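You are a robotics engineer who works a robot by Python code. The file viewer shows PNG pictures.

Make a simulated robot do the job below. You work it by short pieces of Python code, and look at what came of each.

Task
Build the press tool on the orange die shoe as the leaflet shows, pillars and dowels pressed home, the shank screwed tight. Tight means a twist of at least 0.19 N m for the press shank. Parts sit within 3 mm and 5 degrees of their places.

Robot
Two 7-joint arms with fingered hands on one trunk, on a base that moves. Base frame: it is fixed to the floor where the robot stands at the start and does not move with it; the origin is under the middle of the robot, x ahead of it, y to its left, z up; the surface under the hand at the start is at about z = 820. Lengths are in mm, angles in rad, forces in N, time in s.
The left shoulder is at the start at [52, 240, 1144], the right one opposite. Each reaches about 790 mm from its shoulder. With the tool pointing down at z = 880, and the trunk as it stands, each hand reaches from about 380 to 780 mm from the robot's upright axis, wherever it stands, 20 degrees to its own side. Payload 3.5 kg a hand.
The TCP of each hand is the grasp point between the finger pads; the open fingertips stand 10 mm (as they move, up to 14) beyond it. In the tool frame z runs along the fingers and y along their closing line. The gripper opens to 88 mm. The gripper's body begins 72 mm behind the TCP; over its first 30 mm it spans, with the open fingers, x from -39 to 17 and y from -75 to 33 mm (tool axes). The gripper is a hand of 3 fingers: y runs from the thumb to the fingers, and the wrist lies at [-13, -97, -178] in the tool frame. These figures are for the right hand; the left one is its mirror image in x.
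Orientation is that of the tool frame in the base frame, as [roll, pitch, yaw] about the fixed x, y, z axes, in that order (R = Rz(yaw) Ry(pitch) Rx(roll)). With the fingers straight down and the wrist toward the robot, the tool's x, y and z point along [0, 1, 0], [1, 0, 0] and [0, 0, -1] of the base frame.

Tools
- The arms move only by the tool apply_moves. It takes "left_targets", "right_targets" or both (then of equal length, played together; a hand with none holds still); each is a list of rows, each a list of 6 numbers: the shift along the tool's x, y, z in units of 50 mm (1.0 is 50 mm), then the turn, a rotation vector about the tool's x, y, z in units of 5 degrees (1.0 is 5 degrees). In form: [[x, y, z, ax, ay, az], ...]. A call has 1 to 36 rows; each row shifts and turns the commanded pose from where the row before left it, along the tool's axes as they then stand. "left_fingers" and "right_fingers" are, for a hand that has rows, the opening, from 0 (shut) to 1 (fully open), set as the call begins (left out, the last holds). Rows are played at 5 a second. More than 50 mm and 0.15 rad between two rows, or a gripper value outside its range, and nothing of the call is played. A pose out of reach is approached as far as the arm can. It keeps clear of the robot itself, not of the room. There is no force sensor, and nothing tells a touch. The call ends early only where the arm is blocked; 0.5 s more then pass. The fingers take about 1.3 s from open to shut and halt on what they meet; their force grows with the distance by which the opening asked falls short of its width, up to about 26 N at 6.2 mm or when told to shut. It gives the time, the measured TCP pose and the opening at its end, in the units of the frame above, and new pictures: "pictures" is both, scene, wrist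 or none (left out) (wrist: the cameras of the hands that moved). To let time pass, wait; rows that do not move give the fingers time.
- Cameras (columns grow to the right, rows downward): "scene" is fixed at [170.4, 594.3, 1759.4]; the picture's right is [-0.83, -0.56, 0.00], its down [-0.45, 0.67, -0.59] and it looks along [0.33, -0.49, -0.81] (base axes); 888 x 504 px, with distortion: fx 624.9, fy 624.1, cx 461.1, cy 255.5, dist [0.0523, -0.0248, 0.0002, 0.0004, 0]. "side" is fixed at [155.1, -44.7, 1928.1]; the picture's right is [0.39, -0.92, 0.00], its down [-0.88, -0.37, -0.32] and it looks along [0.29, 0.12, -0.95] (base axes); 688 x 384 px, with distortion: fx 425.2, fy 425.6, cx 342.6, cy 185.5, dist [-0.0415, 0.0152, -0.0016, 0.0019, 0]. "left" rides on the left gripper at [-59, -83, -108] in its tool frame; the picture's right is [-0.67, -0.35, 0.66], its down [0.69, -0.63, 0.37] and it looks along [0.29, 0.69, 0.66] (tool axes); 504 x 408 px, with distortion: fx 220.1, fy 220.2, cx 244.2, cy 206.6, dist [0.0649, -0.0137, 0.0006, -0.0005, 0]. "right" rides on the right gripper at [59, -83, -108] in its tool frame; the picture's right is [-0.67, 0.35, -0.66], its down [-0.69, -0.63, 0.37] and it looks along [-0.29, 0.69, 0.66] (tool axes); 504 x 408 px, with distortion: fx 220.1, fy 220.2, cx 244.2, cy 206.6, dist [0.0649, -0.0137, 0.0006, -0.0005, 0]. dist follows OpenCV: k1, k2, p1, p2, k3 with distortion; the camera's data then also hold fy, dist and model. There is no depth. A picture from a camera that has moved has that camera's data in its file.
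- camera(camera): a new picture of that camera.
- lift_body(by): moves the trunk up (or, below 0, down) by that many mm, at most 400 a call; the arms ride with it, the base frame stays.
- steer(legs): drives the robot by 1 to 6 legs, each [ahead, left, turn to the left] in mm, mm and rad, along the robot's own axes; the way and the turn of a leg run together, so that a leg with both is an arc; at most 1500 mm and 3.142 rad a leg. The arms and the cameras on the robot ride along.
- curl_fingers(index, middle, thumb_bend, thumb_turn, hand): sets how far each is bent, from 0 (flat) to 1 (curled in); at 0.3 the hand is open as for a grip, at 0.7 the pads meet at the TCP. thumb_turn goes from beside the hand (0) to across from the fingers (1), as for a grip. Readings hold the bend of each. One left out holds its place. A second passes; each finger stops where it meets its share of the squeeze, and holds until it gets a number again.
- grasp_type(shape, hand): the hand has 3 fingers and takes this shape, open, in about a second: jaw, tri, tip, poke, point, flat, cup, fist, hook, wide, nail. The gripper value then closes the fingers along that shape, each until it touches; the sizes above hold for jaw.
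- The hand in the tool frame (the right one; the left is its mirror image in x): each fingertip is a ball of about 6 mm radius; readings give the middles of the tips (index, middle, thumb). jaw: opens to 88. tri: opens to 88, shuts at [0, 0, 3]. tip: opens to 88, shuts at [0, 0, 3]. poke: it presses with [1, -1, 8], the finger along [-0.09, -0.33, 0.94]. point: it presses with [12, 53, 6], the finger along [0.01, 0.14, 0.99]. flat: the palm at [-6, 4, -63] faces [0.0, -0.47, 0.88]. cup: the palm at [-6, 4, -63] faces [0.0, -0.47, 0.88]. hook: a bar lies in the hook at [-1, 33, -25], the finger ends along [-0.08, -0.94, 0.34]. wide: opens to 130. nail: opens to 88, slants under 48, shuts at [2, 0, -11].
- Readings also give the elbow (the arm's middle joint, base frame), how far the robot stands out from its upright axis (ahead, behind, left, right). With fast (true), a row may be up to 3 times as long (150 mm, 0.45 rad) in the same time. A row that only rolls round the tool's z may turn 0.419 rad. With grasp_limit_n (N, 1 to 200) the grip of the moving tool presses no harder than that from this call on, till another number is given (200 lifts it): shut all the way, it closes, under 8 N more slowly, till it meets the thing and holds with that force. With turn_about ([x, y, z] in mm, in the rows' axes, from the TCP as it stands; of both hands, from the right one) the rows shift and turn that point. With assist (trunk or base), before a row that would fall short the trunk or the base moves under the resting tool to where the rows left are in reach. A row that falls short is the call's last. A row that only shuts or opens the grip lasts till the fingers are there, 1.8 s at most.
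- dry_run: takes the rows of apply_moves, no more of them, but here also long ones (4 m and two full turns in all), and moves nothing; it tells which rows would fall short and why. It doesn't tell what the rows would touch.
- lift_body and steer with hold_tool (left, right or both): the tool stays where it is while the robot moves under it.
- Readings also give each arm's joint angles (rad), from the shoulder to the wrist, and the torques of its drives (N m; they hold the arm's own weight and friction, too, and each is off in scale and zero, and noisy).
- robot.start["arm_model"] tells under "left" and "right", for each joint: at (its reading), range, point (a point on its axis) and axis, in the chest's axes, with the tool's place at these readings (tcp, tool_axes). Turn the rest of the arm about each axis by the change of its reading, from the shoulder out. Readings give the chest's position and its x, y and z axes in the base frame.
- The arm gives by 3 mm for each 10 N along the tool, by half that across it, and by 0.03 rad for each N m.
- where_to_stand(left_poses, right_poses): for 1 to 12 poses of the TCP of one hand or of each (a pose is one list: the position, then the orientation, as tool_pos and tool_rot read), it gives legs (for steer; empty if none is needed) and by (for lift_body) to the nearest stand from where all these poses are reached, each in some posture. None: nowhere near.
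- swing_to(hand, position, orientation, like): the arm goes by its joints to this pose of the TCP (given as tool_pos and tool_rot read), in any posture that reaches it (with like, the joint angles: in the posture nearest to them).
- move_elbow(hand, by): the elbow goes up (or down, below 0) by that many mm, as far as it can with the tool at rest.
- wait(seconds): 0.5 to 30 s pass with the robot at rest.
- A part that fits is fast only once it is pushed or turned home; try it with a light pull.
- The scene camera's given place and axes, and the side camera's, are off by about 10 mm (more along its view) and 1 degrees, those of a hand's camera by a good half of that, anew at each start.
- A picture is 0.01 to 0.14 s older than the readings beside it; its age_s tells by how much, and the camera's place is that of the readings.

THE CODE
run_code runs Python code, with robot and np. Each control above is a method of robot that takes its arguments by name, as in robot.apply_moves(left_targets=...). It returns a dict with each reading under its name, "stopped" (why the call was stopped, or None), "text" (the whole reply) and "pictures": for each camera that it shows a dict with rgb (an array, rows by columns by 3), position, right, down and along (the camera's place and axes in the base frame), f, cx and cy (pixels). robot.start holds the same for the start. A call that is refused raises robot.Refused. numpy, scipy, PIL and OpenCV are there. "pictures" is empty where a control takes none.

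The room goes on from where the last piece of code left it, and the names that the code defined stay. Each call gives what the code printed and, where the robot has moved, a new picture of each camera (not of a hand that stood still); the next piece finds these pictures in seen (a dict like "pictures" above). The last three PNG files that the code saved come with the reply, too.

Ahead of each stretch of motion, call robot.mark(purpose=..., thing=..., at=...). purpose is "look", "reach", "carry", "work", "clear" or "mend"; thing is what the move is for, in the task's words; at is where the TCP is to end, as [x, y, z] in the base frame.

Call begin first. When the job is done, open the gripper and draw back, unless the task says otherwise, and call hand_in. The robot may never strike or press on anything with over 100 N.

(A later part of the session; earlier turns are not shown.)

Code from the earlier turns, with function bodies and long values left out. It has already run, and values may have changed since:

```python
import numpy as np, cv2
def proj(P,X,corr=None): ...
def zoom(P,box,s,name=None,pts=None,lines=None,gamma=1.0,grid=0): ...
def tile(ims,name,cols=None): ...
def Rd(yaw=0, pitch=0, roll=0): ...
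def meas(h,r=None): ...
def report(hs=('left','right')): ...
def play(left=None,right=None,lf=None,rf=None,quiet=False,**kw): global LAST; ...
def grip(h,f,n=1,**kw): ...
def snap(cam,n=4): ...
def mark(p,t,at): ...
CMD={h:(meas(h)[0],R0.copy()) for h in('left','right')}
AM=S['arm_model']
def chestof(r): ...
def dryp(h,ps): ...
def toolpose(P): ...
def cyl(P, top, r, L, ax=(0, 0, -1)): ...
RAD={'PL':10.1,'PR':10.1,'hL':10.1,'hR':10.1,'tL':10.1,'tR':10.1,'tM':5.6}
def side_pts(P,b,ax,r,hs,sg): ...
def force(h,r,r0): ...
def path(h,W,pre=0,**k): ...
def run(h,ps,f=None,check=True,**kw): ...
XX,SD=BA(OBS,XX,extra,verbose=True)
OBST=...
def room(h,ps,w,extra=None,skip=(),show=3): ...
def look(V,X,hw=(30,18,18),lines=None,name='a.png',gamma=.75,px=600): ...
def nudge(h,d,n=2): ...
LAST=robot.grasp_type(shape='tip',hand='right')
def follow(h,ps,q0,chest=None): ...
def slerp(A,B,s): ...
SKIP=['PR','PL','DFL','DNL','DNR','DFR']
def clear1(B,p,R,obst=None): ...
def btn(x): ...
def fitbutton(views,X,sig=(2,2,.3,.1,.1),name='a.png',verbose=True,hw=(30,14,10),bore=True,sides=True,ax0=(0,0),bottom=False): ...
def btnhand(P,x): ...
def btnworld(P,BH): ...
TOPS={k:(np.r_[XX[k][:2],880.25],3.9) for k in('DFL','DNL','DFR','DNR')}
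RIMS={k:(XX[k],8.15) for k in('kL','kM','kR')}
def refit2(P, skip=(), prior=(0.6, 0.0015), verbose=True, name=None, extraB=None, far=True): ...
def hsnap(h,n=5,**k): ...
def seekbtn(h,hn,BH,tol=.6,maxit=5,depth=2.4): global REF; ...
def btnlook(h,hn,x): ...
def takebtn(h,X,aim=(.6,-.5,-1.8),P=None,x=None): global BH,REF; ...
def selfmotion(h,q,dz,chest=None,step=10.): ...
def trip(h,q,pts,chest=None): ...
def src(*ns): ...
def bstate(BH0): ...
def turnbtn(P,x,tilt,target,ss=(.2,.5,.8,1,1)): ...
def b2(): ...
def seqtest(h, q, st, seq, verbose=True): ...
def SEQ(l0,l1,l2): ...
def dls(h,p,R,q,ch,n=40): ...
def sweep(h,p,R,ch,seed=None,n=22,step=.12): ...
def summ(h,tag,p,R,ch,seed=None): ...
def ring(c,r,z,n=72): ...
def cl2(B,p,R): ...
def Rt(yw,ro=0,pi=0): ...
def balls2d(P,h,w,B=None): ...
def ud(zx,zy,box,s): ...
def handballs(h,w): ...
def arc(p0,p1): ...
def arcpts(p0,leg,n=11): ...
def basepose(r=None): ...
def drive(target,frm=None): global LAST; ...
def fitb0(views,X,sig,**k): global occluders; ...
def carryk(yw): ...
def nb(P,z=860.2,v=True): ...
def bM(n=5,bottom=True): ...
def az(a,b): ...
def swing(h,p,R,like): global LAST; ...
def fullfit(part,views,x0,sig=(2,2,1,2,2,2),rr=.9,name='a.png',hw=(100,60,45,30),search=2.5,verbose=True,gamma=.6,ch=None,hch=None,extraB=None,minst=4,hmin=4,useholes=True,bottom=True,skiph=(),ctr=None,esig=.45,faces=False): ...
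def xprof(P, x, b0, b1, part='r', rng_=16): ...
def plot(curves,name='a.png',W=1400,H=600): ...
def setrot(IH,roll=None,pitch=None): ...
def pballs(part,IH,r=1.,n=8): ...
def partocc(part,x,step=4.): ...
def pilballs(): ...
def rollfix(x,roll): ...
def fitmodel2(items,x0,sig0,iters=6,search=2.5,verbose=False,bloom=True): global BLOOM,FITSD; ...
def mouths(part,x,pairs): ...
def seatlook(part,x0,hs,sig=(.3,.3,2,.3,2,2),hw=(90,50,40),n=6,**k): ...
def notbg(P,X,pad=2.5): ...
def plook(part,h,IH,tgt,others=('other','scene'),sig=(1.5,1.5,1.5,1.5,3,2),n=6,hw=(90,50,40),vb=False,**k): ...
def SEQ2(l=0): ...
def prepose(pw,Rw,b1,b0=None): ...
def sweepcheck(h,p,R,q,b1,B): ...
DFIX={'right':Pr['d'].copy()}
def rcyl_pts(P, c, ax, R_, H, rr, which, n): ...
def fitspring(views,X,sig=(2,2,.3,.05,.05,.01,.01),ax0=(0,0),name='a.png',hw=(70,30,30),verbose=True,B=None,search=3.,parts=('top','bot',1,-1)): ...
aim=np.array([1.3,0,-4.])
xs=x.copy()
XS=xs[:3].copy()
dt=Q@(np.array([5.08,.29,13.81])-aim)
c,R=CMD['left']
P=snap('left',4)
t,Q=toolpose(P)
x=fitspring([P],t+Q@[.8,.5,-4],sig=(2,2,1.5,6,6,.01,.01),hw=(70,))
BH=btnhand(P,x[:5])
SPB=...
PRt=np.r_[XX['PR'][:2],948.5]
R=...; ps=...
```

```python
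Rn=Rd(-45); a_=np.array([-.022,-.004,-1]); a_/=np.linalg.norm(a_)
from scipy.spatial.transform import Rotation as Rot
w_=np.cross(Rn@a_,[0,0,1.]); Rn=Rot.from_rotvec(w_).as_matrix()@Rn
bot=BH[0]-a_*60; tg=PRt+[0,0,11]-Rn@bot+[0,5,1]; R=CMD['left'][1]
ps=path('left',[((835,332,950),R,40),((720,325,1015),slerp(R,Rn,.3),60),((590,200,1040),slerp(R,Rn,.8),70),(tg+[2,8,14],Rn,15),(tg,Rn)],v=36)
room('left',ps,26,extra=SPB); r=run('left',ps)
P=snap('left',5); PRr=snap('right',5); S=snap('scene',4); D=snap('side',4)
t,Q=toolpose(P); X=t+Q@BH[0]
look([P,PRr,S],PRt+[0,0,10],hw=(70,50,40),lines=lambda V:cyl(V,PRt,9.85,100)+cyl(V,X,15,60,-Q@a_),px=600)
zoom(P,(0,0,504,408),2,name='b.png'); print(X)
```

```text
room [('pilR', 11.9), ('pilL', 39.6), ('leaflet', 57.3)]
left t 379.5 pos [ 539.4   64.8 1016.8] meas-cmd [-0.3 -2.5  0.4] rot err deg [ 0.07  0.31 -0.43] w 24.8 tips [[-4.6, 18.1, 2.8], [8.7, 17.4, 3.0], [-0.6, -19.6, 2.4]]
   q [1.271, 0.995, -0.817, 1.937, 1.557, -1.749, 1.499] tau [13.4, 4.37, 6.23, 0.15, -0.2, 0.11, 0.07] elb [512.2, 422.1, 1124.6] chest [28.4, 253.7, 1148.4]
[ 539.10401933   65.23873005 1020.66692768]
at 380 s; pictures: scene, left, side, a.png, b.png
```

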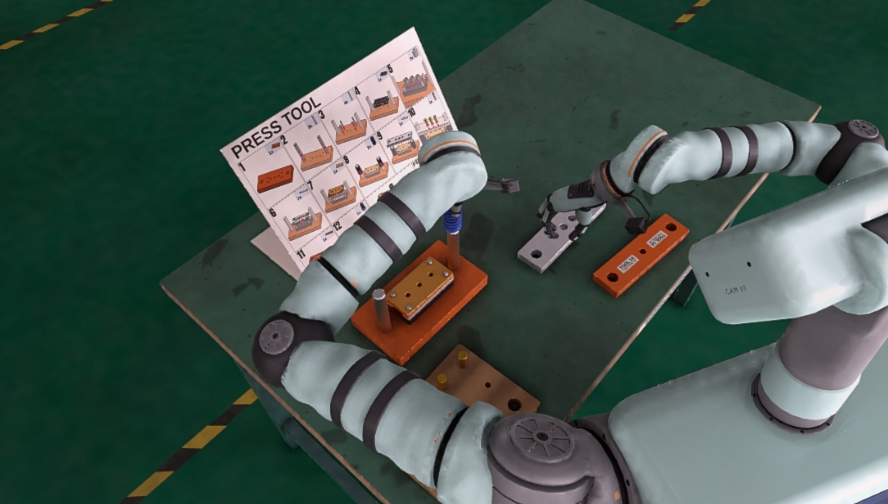

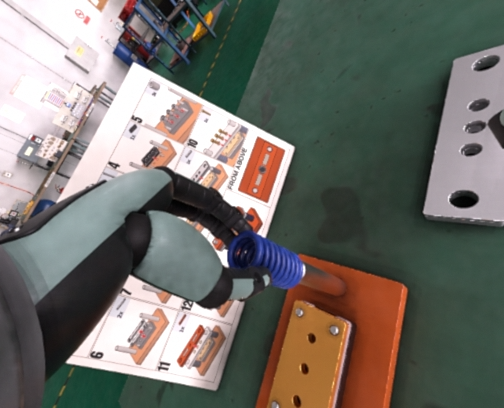

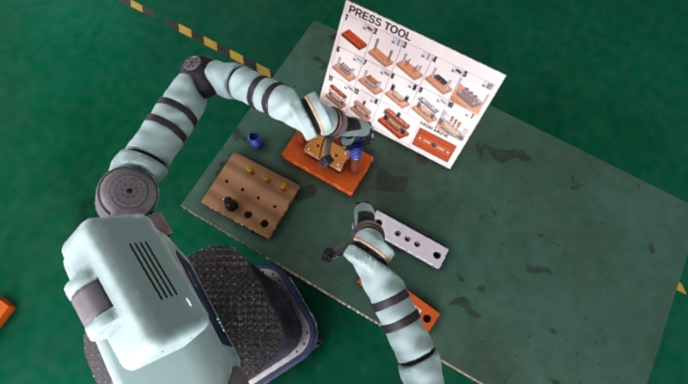

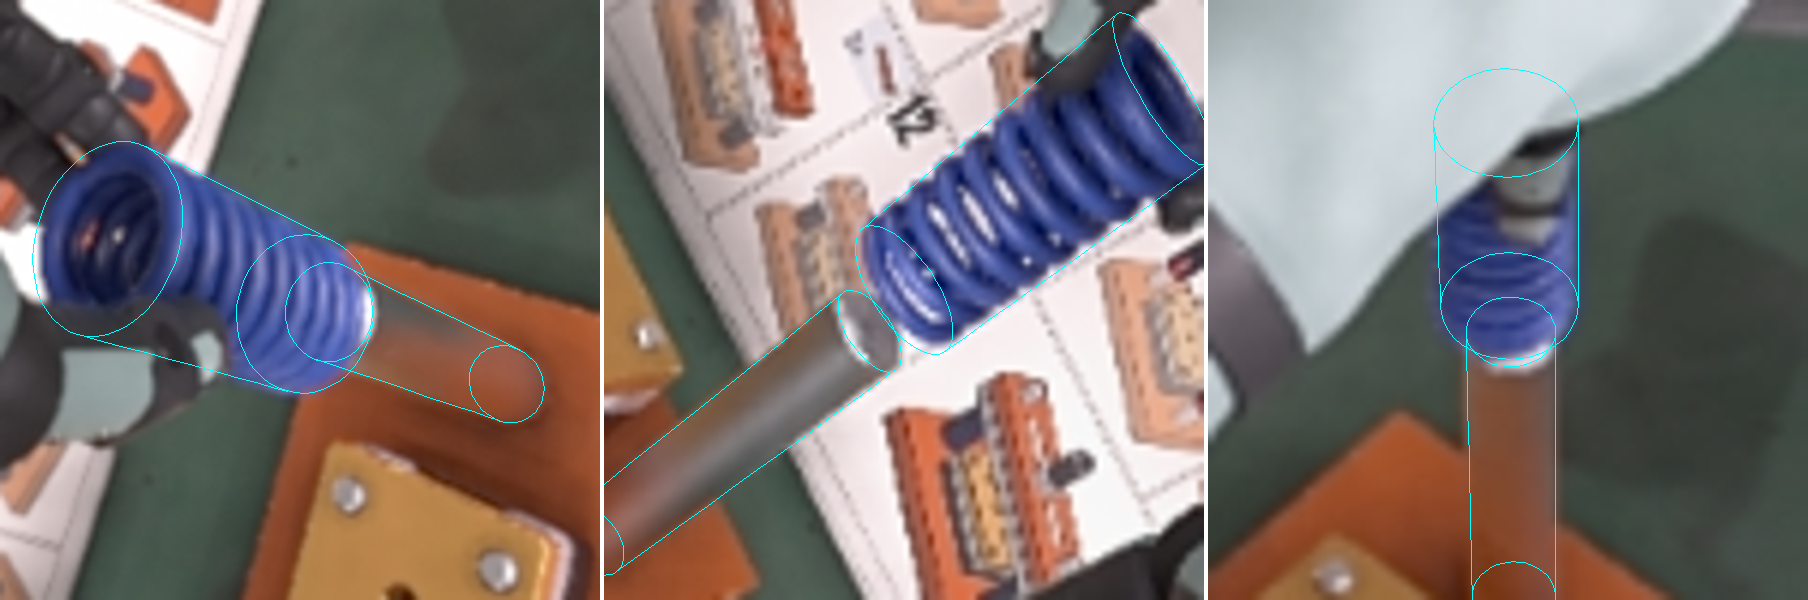

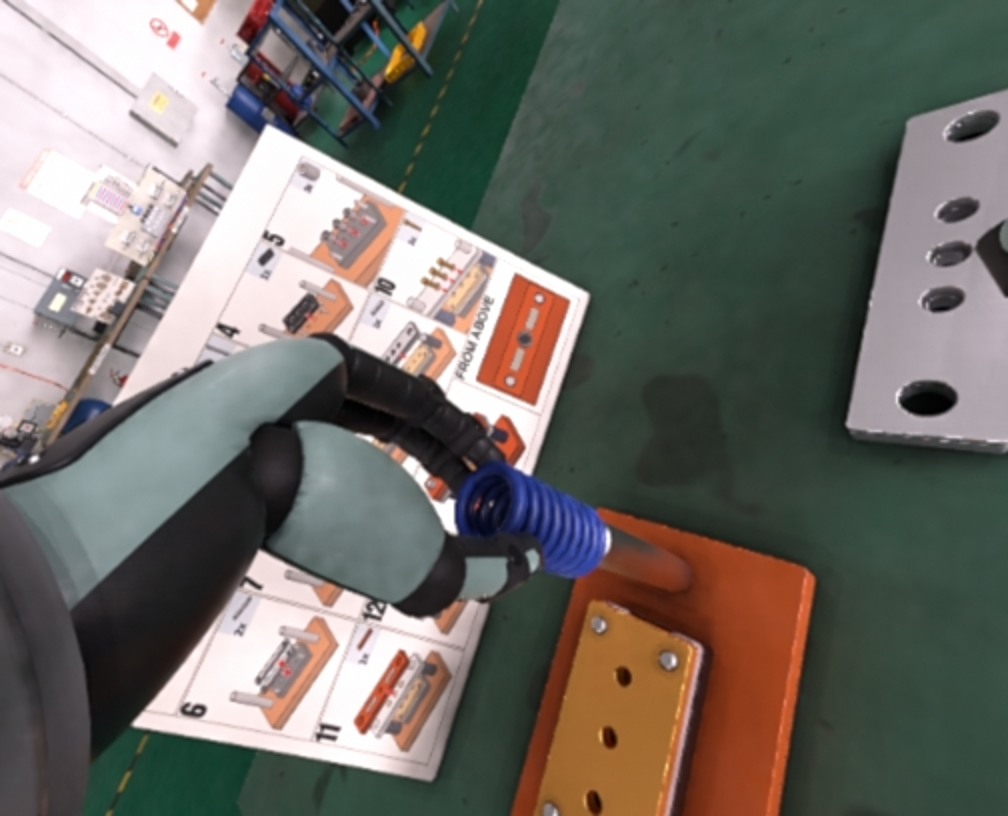

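```python
print(RAD.keys(),RIMS.keys(),SKIP,DFIX)
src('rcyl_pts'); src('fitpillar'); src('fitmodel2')
P=refit2(P,skip=['PR'],name=None)
x=fitspring([P,PRr,S],X,sig=(2,2,1.,6,6,.01,.01),hw=(70,60,35)); print(btnhand(P,x[:5])); c,ax=btn(x[:5]); print('bottom',c-ax*60-PRt)
```

```text
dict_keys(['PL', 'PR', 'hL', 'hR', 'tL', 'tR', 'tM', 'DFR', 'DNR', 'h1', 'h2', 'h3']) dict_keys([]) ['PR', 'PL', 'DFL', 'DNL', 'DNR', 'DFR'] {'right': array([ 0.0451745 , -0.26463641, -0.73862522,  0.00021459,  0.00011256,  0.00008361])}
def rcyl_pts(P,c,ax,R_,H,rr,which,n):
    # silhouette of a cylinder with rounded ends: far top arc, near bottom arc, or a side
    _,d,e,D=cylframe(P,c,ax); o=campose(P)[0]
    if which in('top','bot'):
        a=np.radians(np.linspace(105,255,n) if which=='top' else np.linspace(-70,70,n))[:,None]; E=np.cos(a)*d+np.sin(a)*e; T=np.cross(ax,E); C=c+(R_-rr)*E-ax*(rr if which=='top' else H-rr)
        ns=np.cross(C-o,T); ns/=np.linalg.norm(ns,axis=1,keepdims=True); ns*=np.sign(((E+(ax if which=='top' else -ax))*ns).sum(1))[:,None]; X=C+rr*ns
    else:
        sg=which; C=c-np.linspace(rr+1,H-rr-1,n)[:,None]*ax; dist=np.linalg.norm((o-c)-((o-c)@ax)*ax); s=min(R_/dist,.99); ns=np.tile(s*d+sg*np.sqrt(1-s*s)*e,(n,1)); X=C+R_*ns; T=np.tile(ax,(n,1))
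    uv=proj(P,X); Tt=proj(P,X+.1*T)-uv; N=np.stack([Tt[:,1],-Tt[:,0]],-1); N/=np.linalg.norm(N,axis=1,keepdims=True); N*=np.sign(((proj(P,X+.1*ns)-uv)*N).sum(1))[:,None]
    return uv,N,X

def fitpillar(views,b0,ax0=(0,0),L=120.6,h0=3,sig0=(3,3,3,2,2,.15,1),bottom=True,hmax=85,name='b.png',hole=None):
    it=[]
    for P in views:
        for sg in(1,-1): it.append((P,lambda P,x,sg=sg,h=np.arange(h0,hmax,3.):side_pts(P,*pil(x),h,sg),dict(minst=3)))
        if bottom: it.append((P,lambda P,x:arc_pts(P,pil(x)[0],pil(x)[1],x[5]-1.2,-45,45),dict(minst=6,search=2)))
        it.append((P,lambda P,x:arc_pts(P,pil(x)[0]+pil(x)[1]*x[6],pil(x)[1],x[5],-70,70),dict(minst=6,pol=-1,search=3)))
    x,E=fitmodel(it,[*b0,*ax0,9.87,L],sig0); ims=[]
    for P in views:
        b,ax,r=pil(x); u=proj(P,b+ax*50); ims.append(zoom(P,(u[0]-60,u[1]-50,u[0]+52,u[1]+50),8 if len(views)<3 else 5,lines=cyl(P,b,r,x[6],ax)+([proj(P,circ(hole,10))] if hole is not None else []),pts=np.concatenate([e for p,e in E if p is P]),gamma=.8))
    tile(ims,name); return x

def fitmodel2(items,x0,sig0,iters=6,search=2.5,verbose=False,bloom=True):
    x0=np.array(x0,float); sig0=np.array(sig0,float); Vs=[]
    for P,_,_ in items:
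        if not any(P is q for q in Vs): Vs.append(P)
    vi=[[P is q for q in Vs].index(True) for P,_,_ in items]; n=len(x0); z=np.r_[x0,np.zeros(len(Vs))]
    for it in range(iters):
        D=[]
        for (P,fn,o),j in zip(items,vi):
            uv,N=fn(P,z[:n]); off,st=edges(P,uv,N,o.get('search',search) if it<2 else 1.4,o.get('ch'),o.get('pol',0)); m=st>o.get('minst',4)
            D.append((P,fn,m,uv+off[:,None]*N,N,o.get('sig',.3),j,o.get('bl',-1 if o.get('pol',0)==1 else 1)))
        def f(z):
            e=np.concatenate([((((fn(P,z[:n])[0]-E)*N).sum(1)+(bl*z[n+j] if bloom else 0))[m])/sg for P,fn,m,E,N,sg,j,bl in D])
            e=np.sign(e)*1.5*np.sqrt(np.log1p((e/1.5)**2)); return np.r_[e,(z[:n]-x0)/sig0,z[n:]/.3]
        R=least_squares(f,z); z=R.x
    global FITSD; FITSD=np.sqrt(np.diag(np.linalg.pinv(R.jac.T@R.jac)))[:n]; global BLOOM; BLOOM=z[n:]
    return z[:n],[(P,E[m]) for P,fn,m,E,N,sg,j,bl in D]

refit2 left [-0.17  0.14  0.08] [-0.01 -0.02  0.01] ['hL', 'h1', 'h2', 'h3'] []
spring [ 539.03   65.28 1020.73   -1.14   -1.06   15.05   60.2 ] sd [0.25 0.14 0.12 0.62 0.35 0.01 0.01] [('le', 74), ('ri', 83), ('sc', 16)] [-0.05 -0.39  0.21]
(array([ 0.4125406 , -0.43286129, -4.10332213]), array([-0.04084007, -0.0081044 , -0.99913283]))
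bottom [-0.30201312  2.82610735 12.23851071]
at 380 s; pictures: a.png
```

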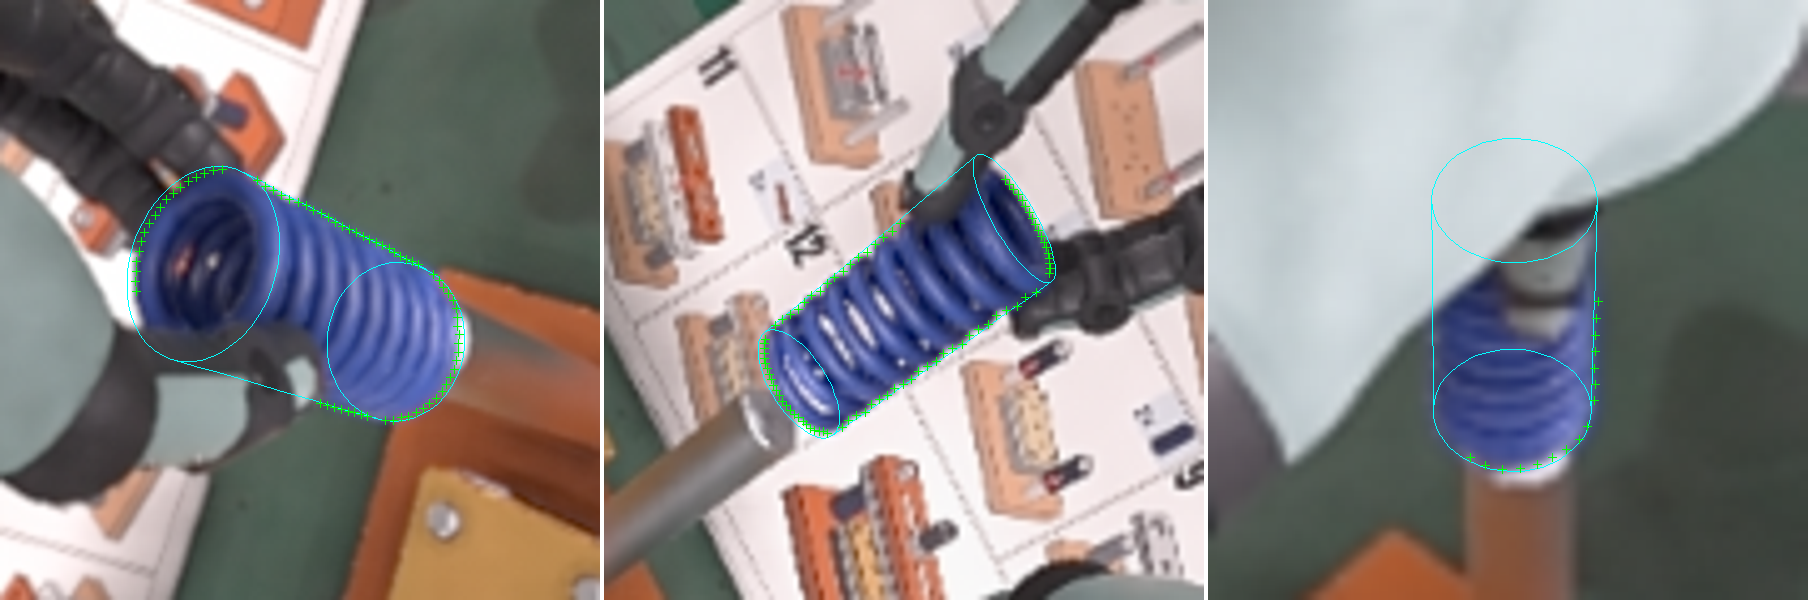

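```python
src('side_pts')
def pilfit(views,T,hs=np.arange(4,40,3.),name=None):
    it=[]
    for P in views:
        for sg in(1,-1): it.append((P,lambda P,x,sg=sg:side_pts(P,np.r_[x[:2],T[2]],np.array([0,0,-1.]),x[2],hs,sg),dict(minst=2,sig=.4,search=2.5)))
    x,E=fitmodel2(it,[*T[:2],9.87],[1.,1.,.1]); 
    if name:
        ims=[]
        for P in views:
            u=proj(P,T-[0,0,20]).round(); ims.append(zoom(P,(u[0]-30,u[1]-30,u[0]+30,u[1]+30),10,lines=cyl(P,np.r_[x[:2],T[2]],x[2],60),pts=np.concatenate([e for p,e in E if p is P]),gamma=.7))
        tile(ims,name)
    return x[:2]-T[:2],FITSD[:2].round(2)
for V in([P],[PRr],[S]): print(V[0]['name'],pilfit(V,PRt))
print(pilfit([P,PRr,S],PRt,name='a.png'))
```

```text
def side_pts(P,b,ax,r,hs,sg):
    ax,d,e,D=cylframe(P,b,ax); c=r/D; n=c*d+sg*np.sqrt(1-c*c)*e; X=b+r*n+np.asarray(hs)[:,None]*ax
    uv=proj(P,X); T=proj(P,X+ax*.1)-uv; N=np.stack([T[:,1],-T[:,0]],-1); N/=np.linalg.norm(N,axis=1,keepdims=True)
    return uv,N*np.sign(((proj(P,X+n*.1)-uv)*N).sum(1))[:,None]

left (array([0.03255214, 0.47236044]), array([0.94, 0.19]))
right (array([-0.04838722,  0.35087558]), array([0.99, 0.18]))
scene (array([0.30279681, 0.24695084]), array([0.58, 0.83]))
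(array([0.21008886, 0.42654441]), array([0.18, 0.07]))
at 380 s; pictures: a.png
```

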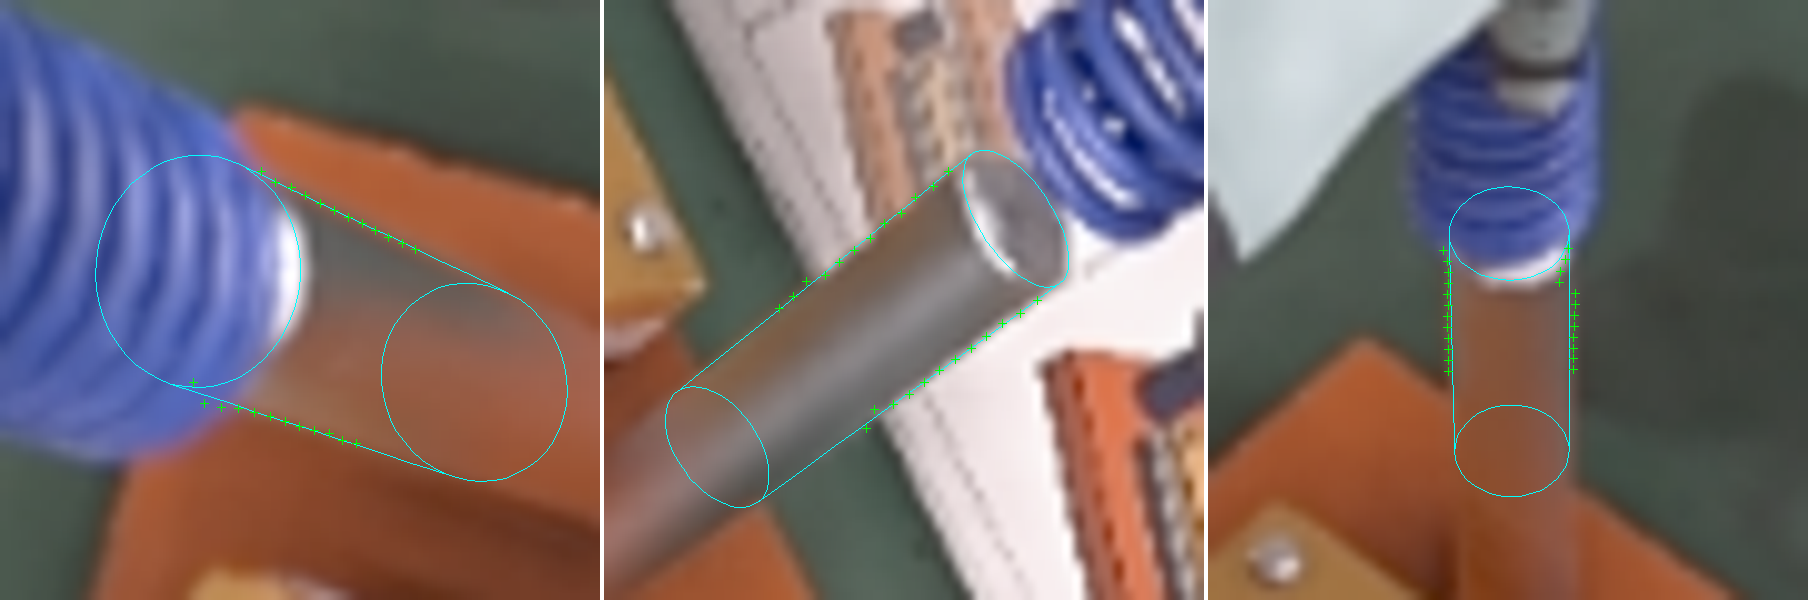

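```python
def sprmove(x,tgt,level=1.,n=3,h='left'):
    c,ax=btn(x[:5]); b=c-ax*60; dR=Rot.from_rotvec(level*np.cross(ax,[0,0,1.])).as_matrix(); p,R=CMD[h]; pm,_=meas(h)
    d=(tgt+dR@(pm-b))-pm
    ps=[(p+np.r_[d[:2]*min(1,(i+1)/(n-1)),d[2]*(i+1)/n],slerp(R,dR@R,min(1,(i+1)/(n-1)))) for i in range(n)]
    return play(**{h:ps})
def sprlook(T,BH,views=('right','scene'),hw=(70,60,35),h='left',Tp=None):
    P=refit2(snap(h,5),skip=['PR','PL'],verbose=False); V=[P]+[snap(v,5) for v in views]; t,Q=toolpose(P); X,l=btnworld(P,BH)
    x=fitspring(V,X,ax0=l,sig=(1,1,.6,2,2,.01,.01),hw=hw); c,ax=btn(x[:5]); b=c-ax*60
    top=min(b[2]-12,T[2]-4); dp,sd=pilfit(V,np.r_[T[:2],top],hs=np.arange(0,36,3.))
    print('in hand',[a.round(3) for a in btnhand(P,x[:5])],'pillar',dp.round(2),sd,'bottom rel',(b-T-np.r_[dp,0]).round(2),'top rel',(c-T-np.r_[dp,0]).round(2))
    return x,dp,btnhand(P,x[:5])
BH=btnhand(P,x[:5]); r=sprmove(x,PRt+[.2,.4,3])
x,dp,BH=sprlook(PRt,BH); REF=LAST
```

```text
left t 380.6 pos [ 537.8   61.1 1006.3] meas-cmd [-3.  -4.4 -0.9] rot err deg [ 0.02  0.38 -0.44] w 24.8 tips [[-4.6, 18.1, 2.8], [8.7, 17.4, 3.0], [-0.6, -19.6, 2.4]]
   q [1.246, 0.984, -0.815, 1.934, 1.525, -1.721, 1.491] tau [13.19, 4.51, 6.41, 0.56, -0.26, 0.16, 0.06] elb [510.4, 423.2, 1113.1] chest [28.4, 253.5, 1148.4]
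spring [ 538.49   62.19 1011.08    0.28    0.13   15.05   60.2 ] sd [0.24 0.14 0.13 0.6  0.34 0.01 0.01] [('le', 71), ('ri', 83), ('sc', 16)] [-0.13 -0.33  0.07]
in hand [array([ 0.174, -0.706, -4.66 ]), array([-0.039, -0.006, -0.999])] pillar [0.25 0.31] [0.17 0.07] bottom rel [-1.95 -1.3   2.58] top rel [-1.78 -1.22 62.58]
at 381 s; pictures: scene, left, side, a.png
```

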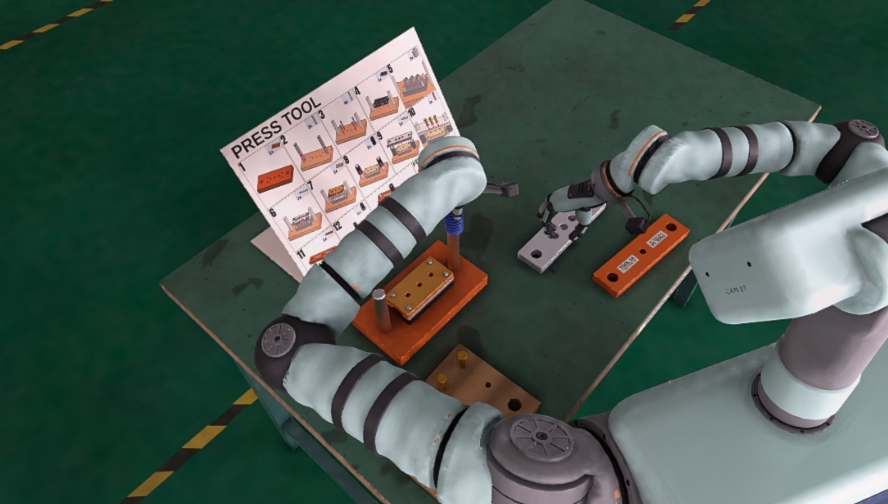

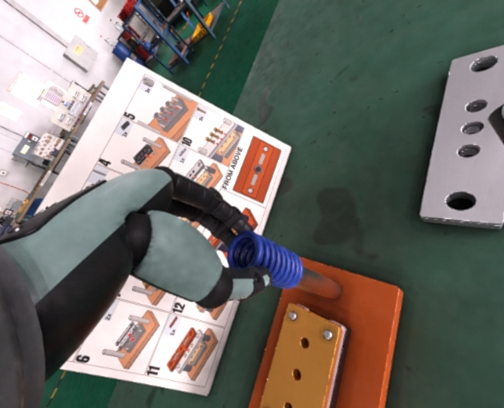

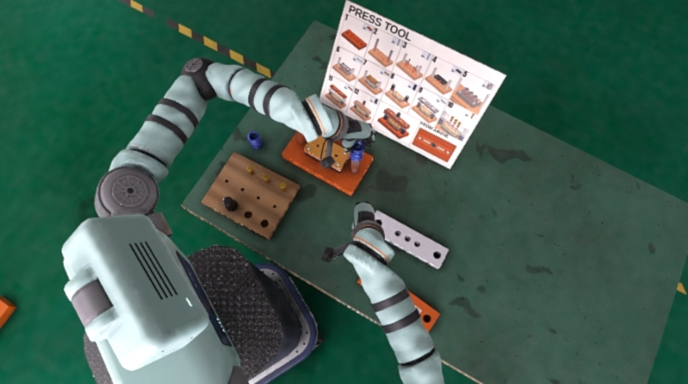

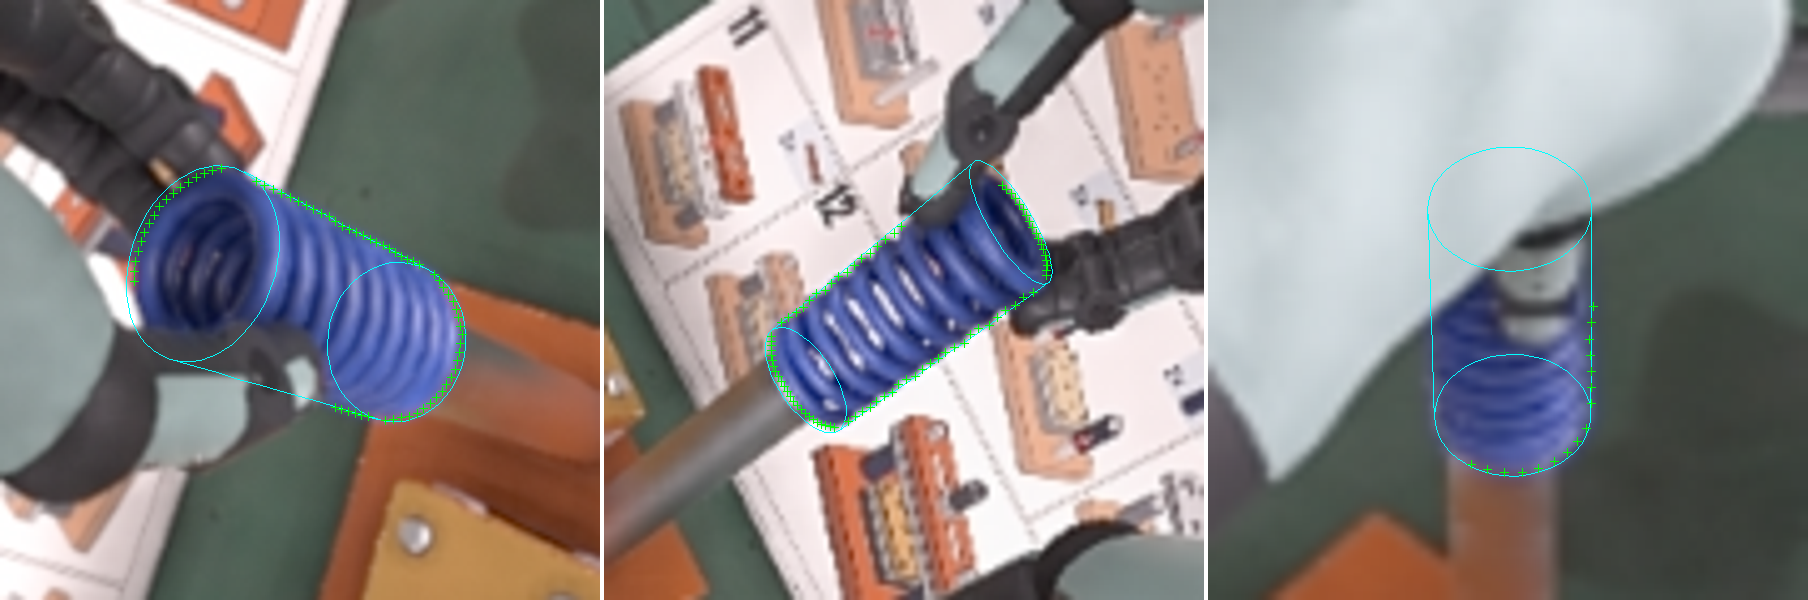

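```python
r=nudge('left',[1.95,1.3,-1.2]); report(('left',))
x,dp,BH=sprlook(PRt,BH); REF=LAST
```

```text
left t 381.1 pos [ 542.3   63.  1005.2] meas-cmd [-0.5 -3.8 -0.8] rot err deg [ 0.02  0.38 -0.44] w 23.9 tips [[-4.6, 18.1, 2.8], [8.7, 17.4, 3.0], [-0.3, -19.3, 2.1]]
   q [1.239, 0.99, -0.812, 1.93, 1.522, -1.712, 1.478] tau [12.9, 5.09, 6.55, 0.48, -0.28, 0.24, 0.03] elb [509.1, 423.0, 1114.6] chest [28.4, 253.6, 1148.4]
spring [ 541.48   63.9  1009.95    0.86    0.83   15.05   60.2 ] sd [0.24 0.14 0.13 0.58 0.33 0.01 0.01] [('le', 74), ('ri', 83), ('sc', 18)] [-0.14 -0.38  0.05]
in hand [array([ 0.382, -0.836, -4.77 ]), array([-0.031, -0.008, -0.999])] pillar [0.19 0.24] [0.17 0.07] bottom rel [0.76 0.07 1.46] top rel [ 1.27  0.57 61.45]
at 381 s; pictures: scene, side, a.png
```

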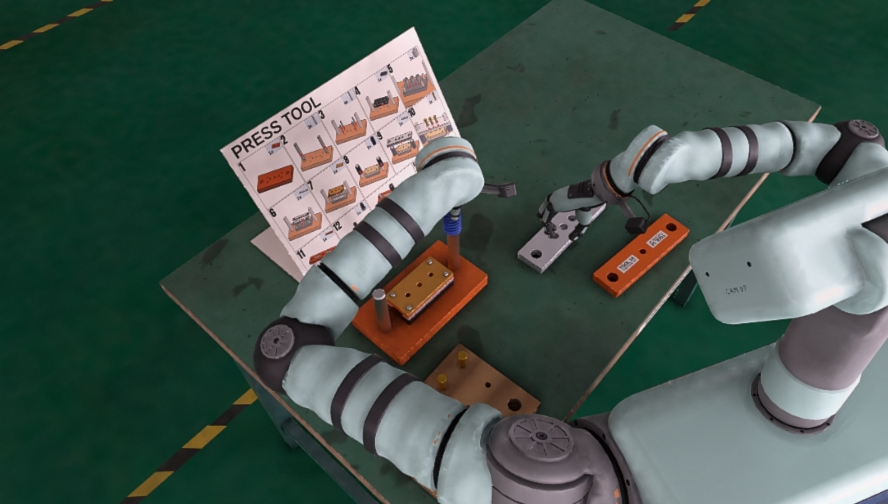

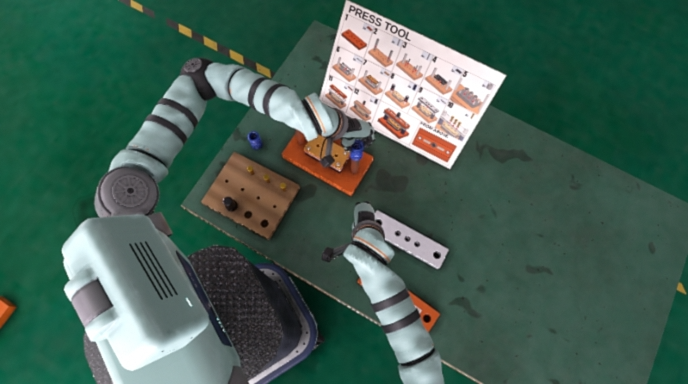

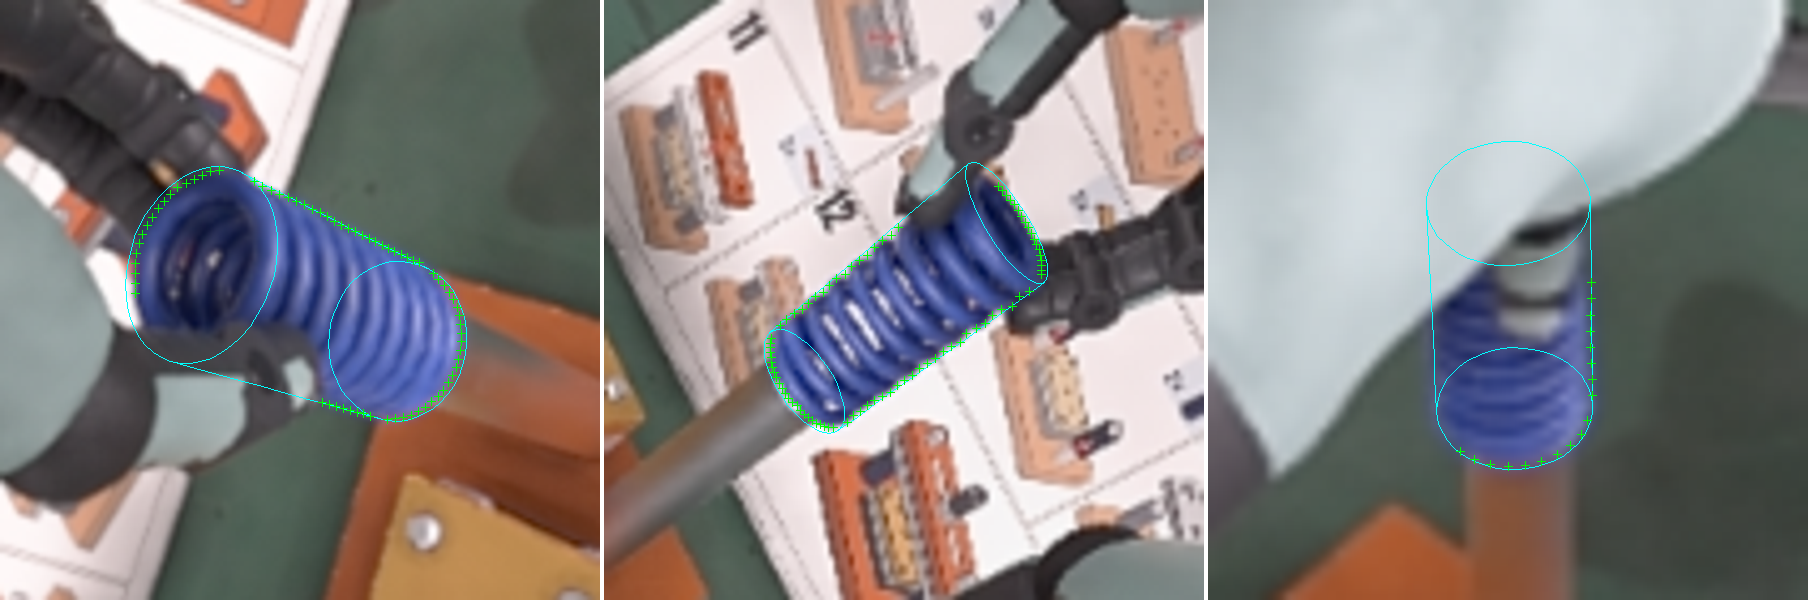

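```python
c,R=CMD['left']; r=play(left=[(c+[-.3,0,-z],R) for z in(2,4.5,7)]); print(force('left',LAST,REF))
x,dp,BH=sprlook(PRt,BH)
```

```text
left t 382.0 pos [541.9  62.8 999.7] meas-cmd [-0.6 -4.   0.7] rot err deg [ 0.06  0.18 -0.43] w 23.9 tips [[-4.6, 18.1, 2.8], [8.7, 17.4, 3.0], [-0.3, -19.3, 2.1]]
   q [1.225, 0.986, -0.815, 1.93, 1.504, -1.702, 1.475] tau [13.28, 4.38, 6.28, 0.82, -0.34, 0.17, 0.06] elb [512.6, 425.9, 1110.6] chest [28.3, 253.6, 1148.4]
[ 0.   0.2 -0.1]
spring [ 542.04   64.21 1003.79    2.86    2.28   15.05   60.2 ] sd [0.25 0.14 0.14 0.6  0.34 0.01 0.01] [('le', 73), ('ri', 83), ('sc', 17)] [-0.02 -0.28  0.15]
in hand [array([ 0.888, -0.468, -4.248]), array([-0.004, -0.003, -1.   ])] pillar [0.25 0.26] [0.17 0.07] bottom rel [ 0.06 -0.5  -4.67] top rel [ 1.77  0.86 55.29]
at 382 s; pictures: scene, left, side, a.png
```

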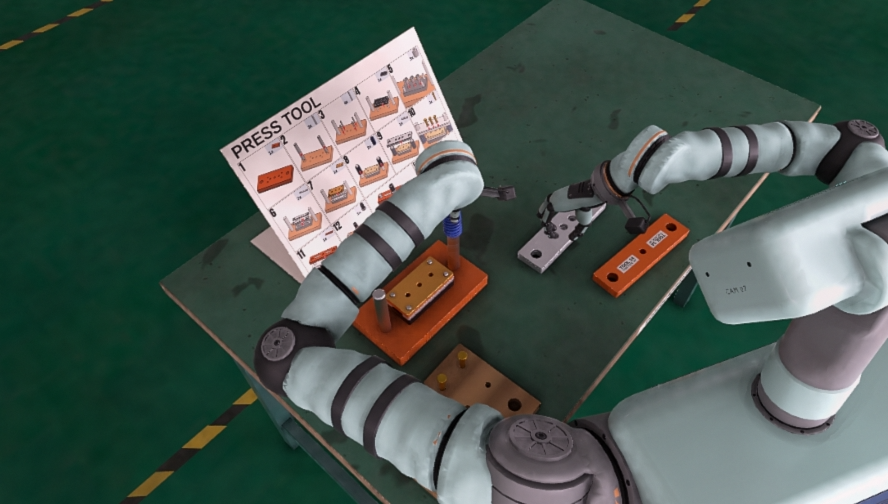

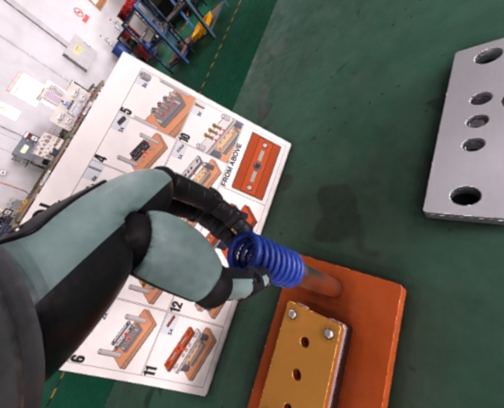

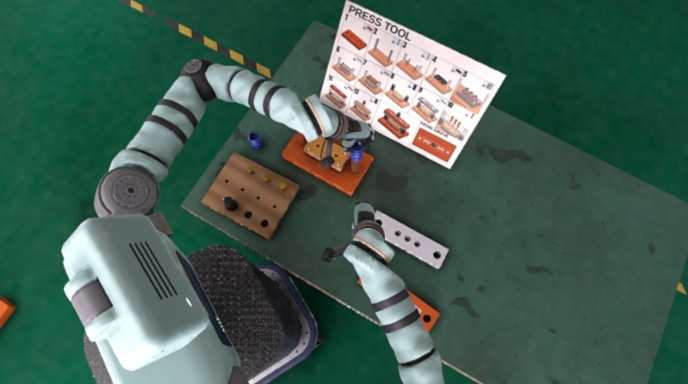

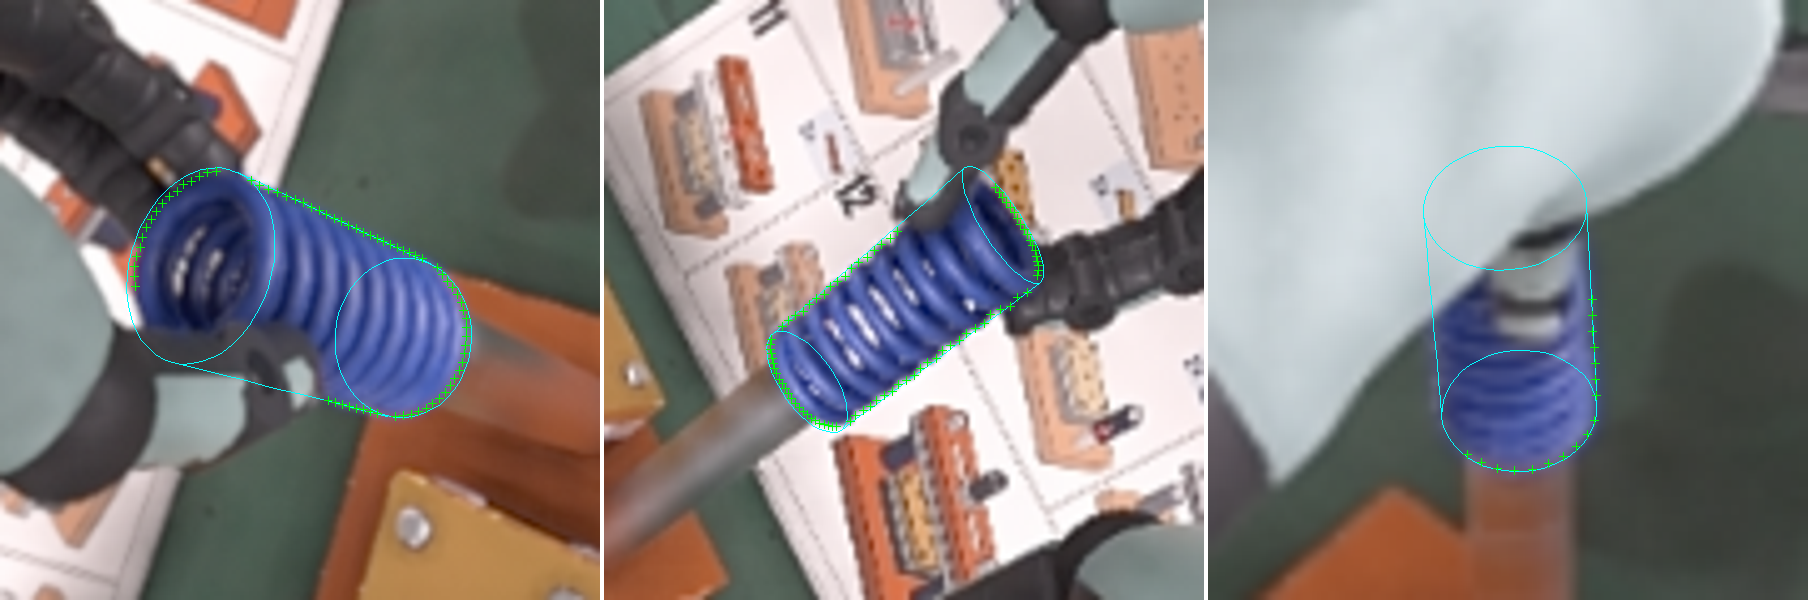

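```python
mark('carry','spring',[540,63,909])
c,R=CMD['left']; r=play(left=[(c+[-1.3*min(1,z/10),-.6*min(1,z/10),-z],R) for z in(4,10,18,27,36,45)]); F=force('left',LAST,REF); print(F)
x,dp,BH=sprlook(PRt,BH)
```

```text
left t 383.5 pos [540.2  63.6 952.9] meas-cmd [-1.  -2.6 -1.1] rot err deg [ 0.06  0.34 -0.44] w 23.9 tips [[-4.6, 18.1, 2.8], [8.7, 17.4, 3.0], [-0.3, -19.3, 2.1]]
   q [1.131, 0.955, -0.843, 1.936, 1.368, -1.627, 1.459] tau [12.64, 4.33, 6.12, 1.27, -0.23, 0.29, 0.04] elb [502.3, 431.5, 1086.5] chest [28.5, 253.5, 1148.4]
[0.8 0.  0.2]
spring [539.19  63.73 957.95   0.59   0.66  15.05  60.2 ] sd [0.28 0.14 0.19 0.59 0.34 0.01 0.01] [('le', 74), ('ri', 83), ('sc', 14)] [-0.17 -0.17  0.13]
in hand [array([ 0.349, -0.689, -4.652]), array([-0.034, -0.008, -0.999])] pillar [-0.41  0.07] [0.19 0.08] bottom rel [ -0.78   0.17 -50.55] top rel [-0.42  0.57  9.45]
at 384 s; pictures: scene, left, side, a.png
```

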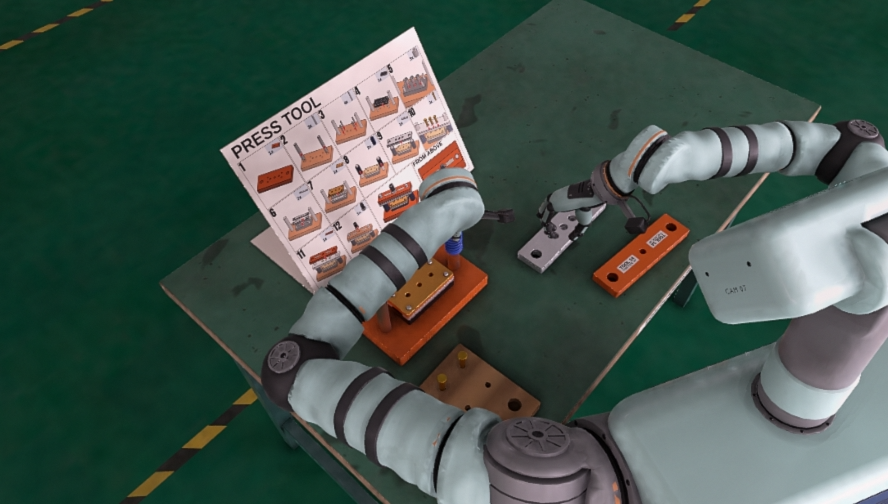

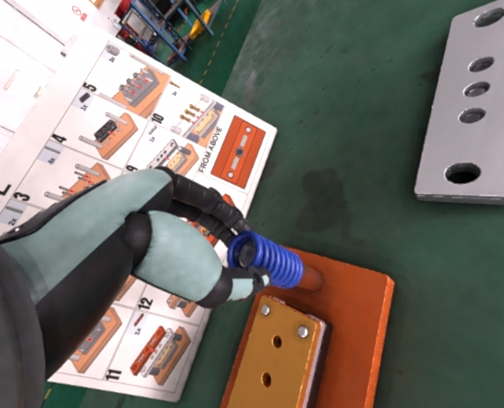

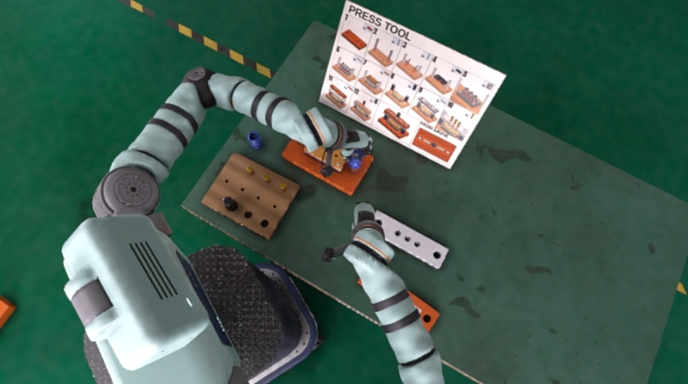

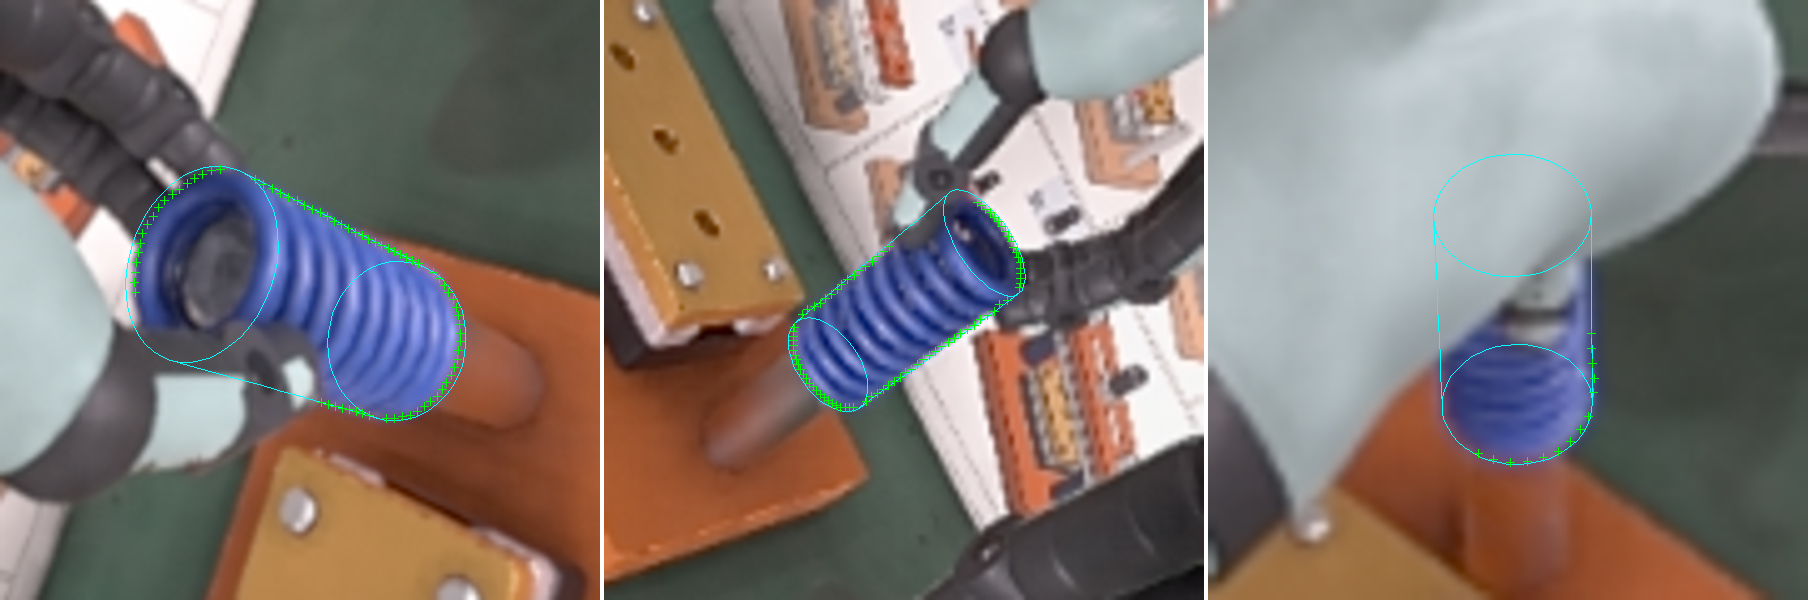

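```python
c,R=CMD['left']; r=play(left=[(c+[.2,-.2,-z],R) for z in(7,16,25,33,39,42)]); F=force('left',LAST,REF); print(F)
P=snap('left',3); PRr=snap('right',3); look([P,PRr],PRt-[0,0,25],hw=(90,70),px=900,lines=lambda V:cyl(V,PRt,9.85,40))
```

```text
left t 385.1 pos [539.9  61.7 911.5] meas-cmd [-1.5 -4.3 -0.5] rot err deg [ 0.02  0.22 -0.43] w 23.9 tips [[-4.6, 18.1, 2.8], [8.7, 17.4, 3.0], [-0.3, -19.3, 2.1]]
   q [1.052, 0.92, -0.871, 1.909, 1.244, -1.548, 1.428] tau [12.44, 4.09, 6.1, 1.37, -0.25, 0.27, 0.04] elb [496.1, 434.6, 1055.9] chest [28.3, 253.6, 1148.4]
[ 0.9 -0.   0.1]
at 385 s; pictures: scene, left, side, a.png
```

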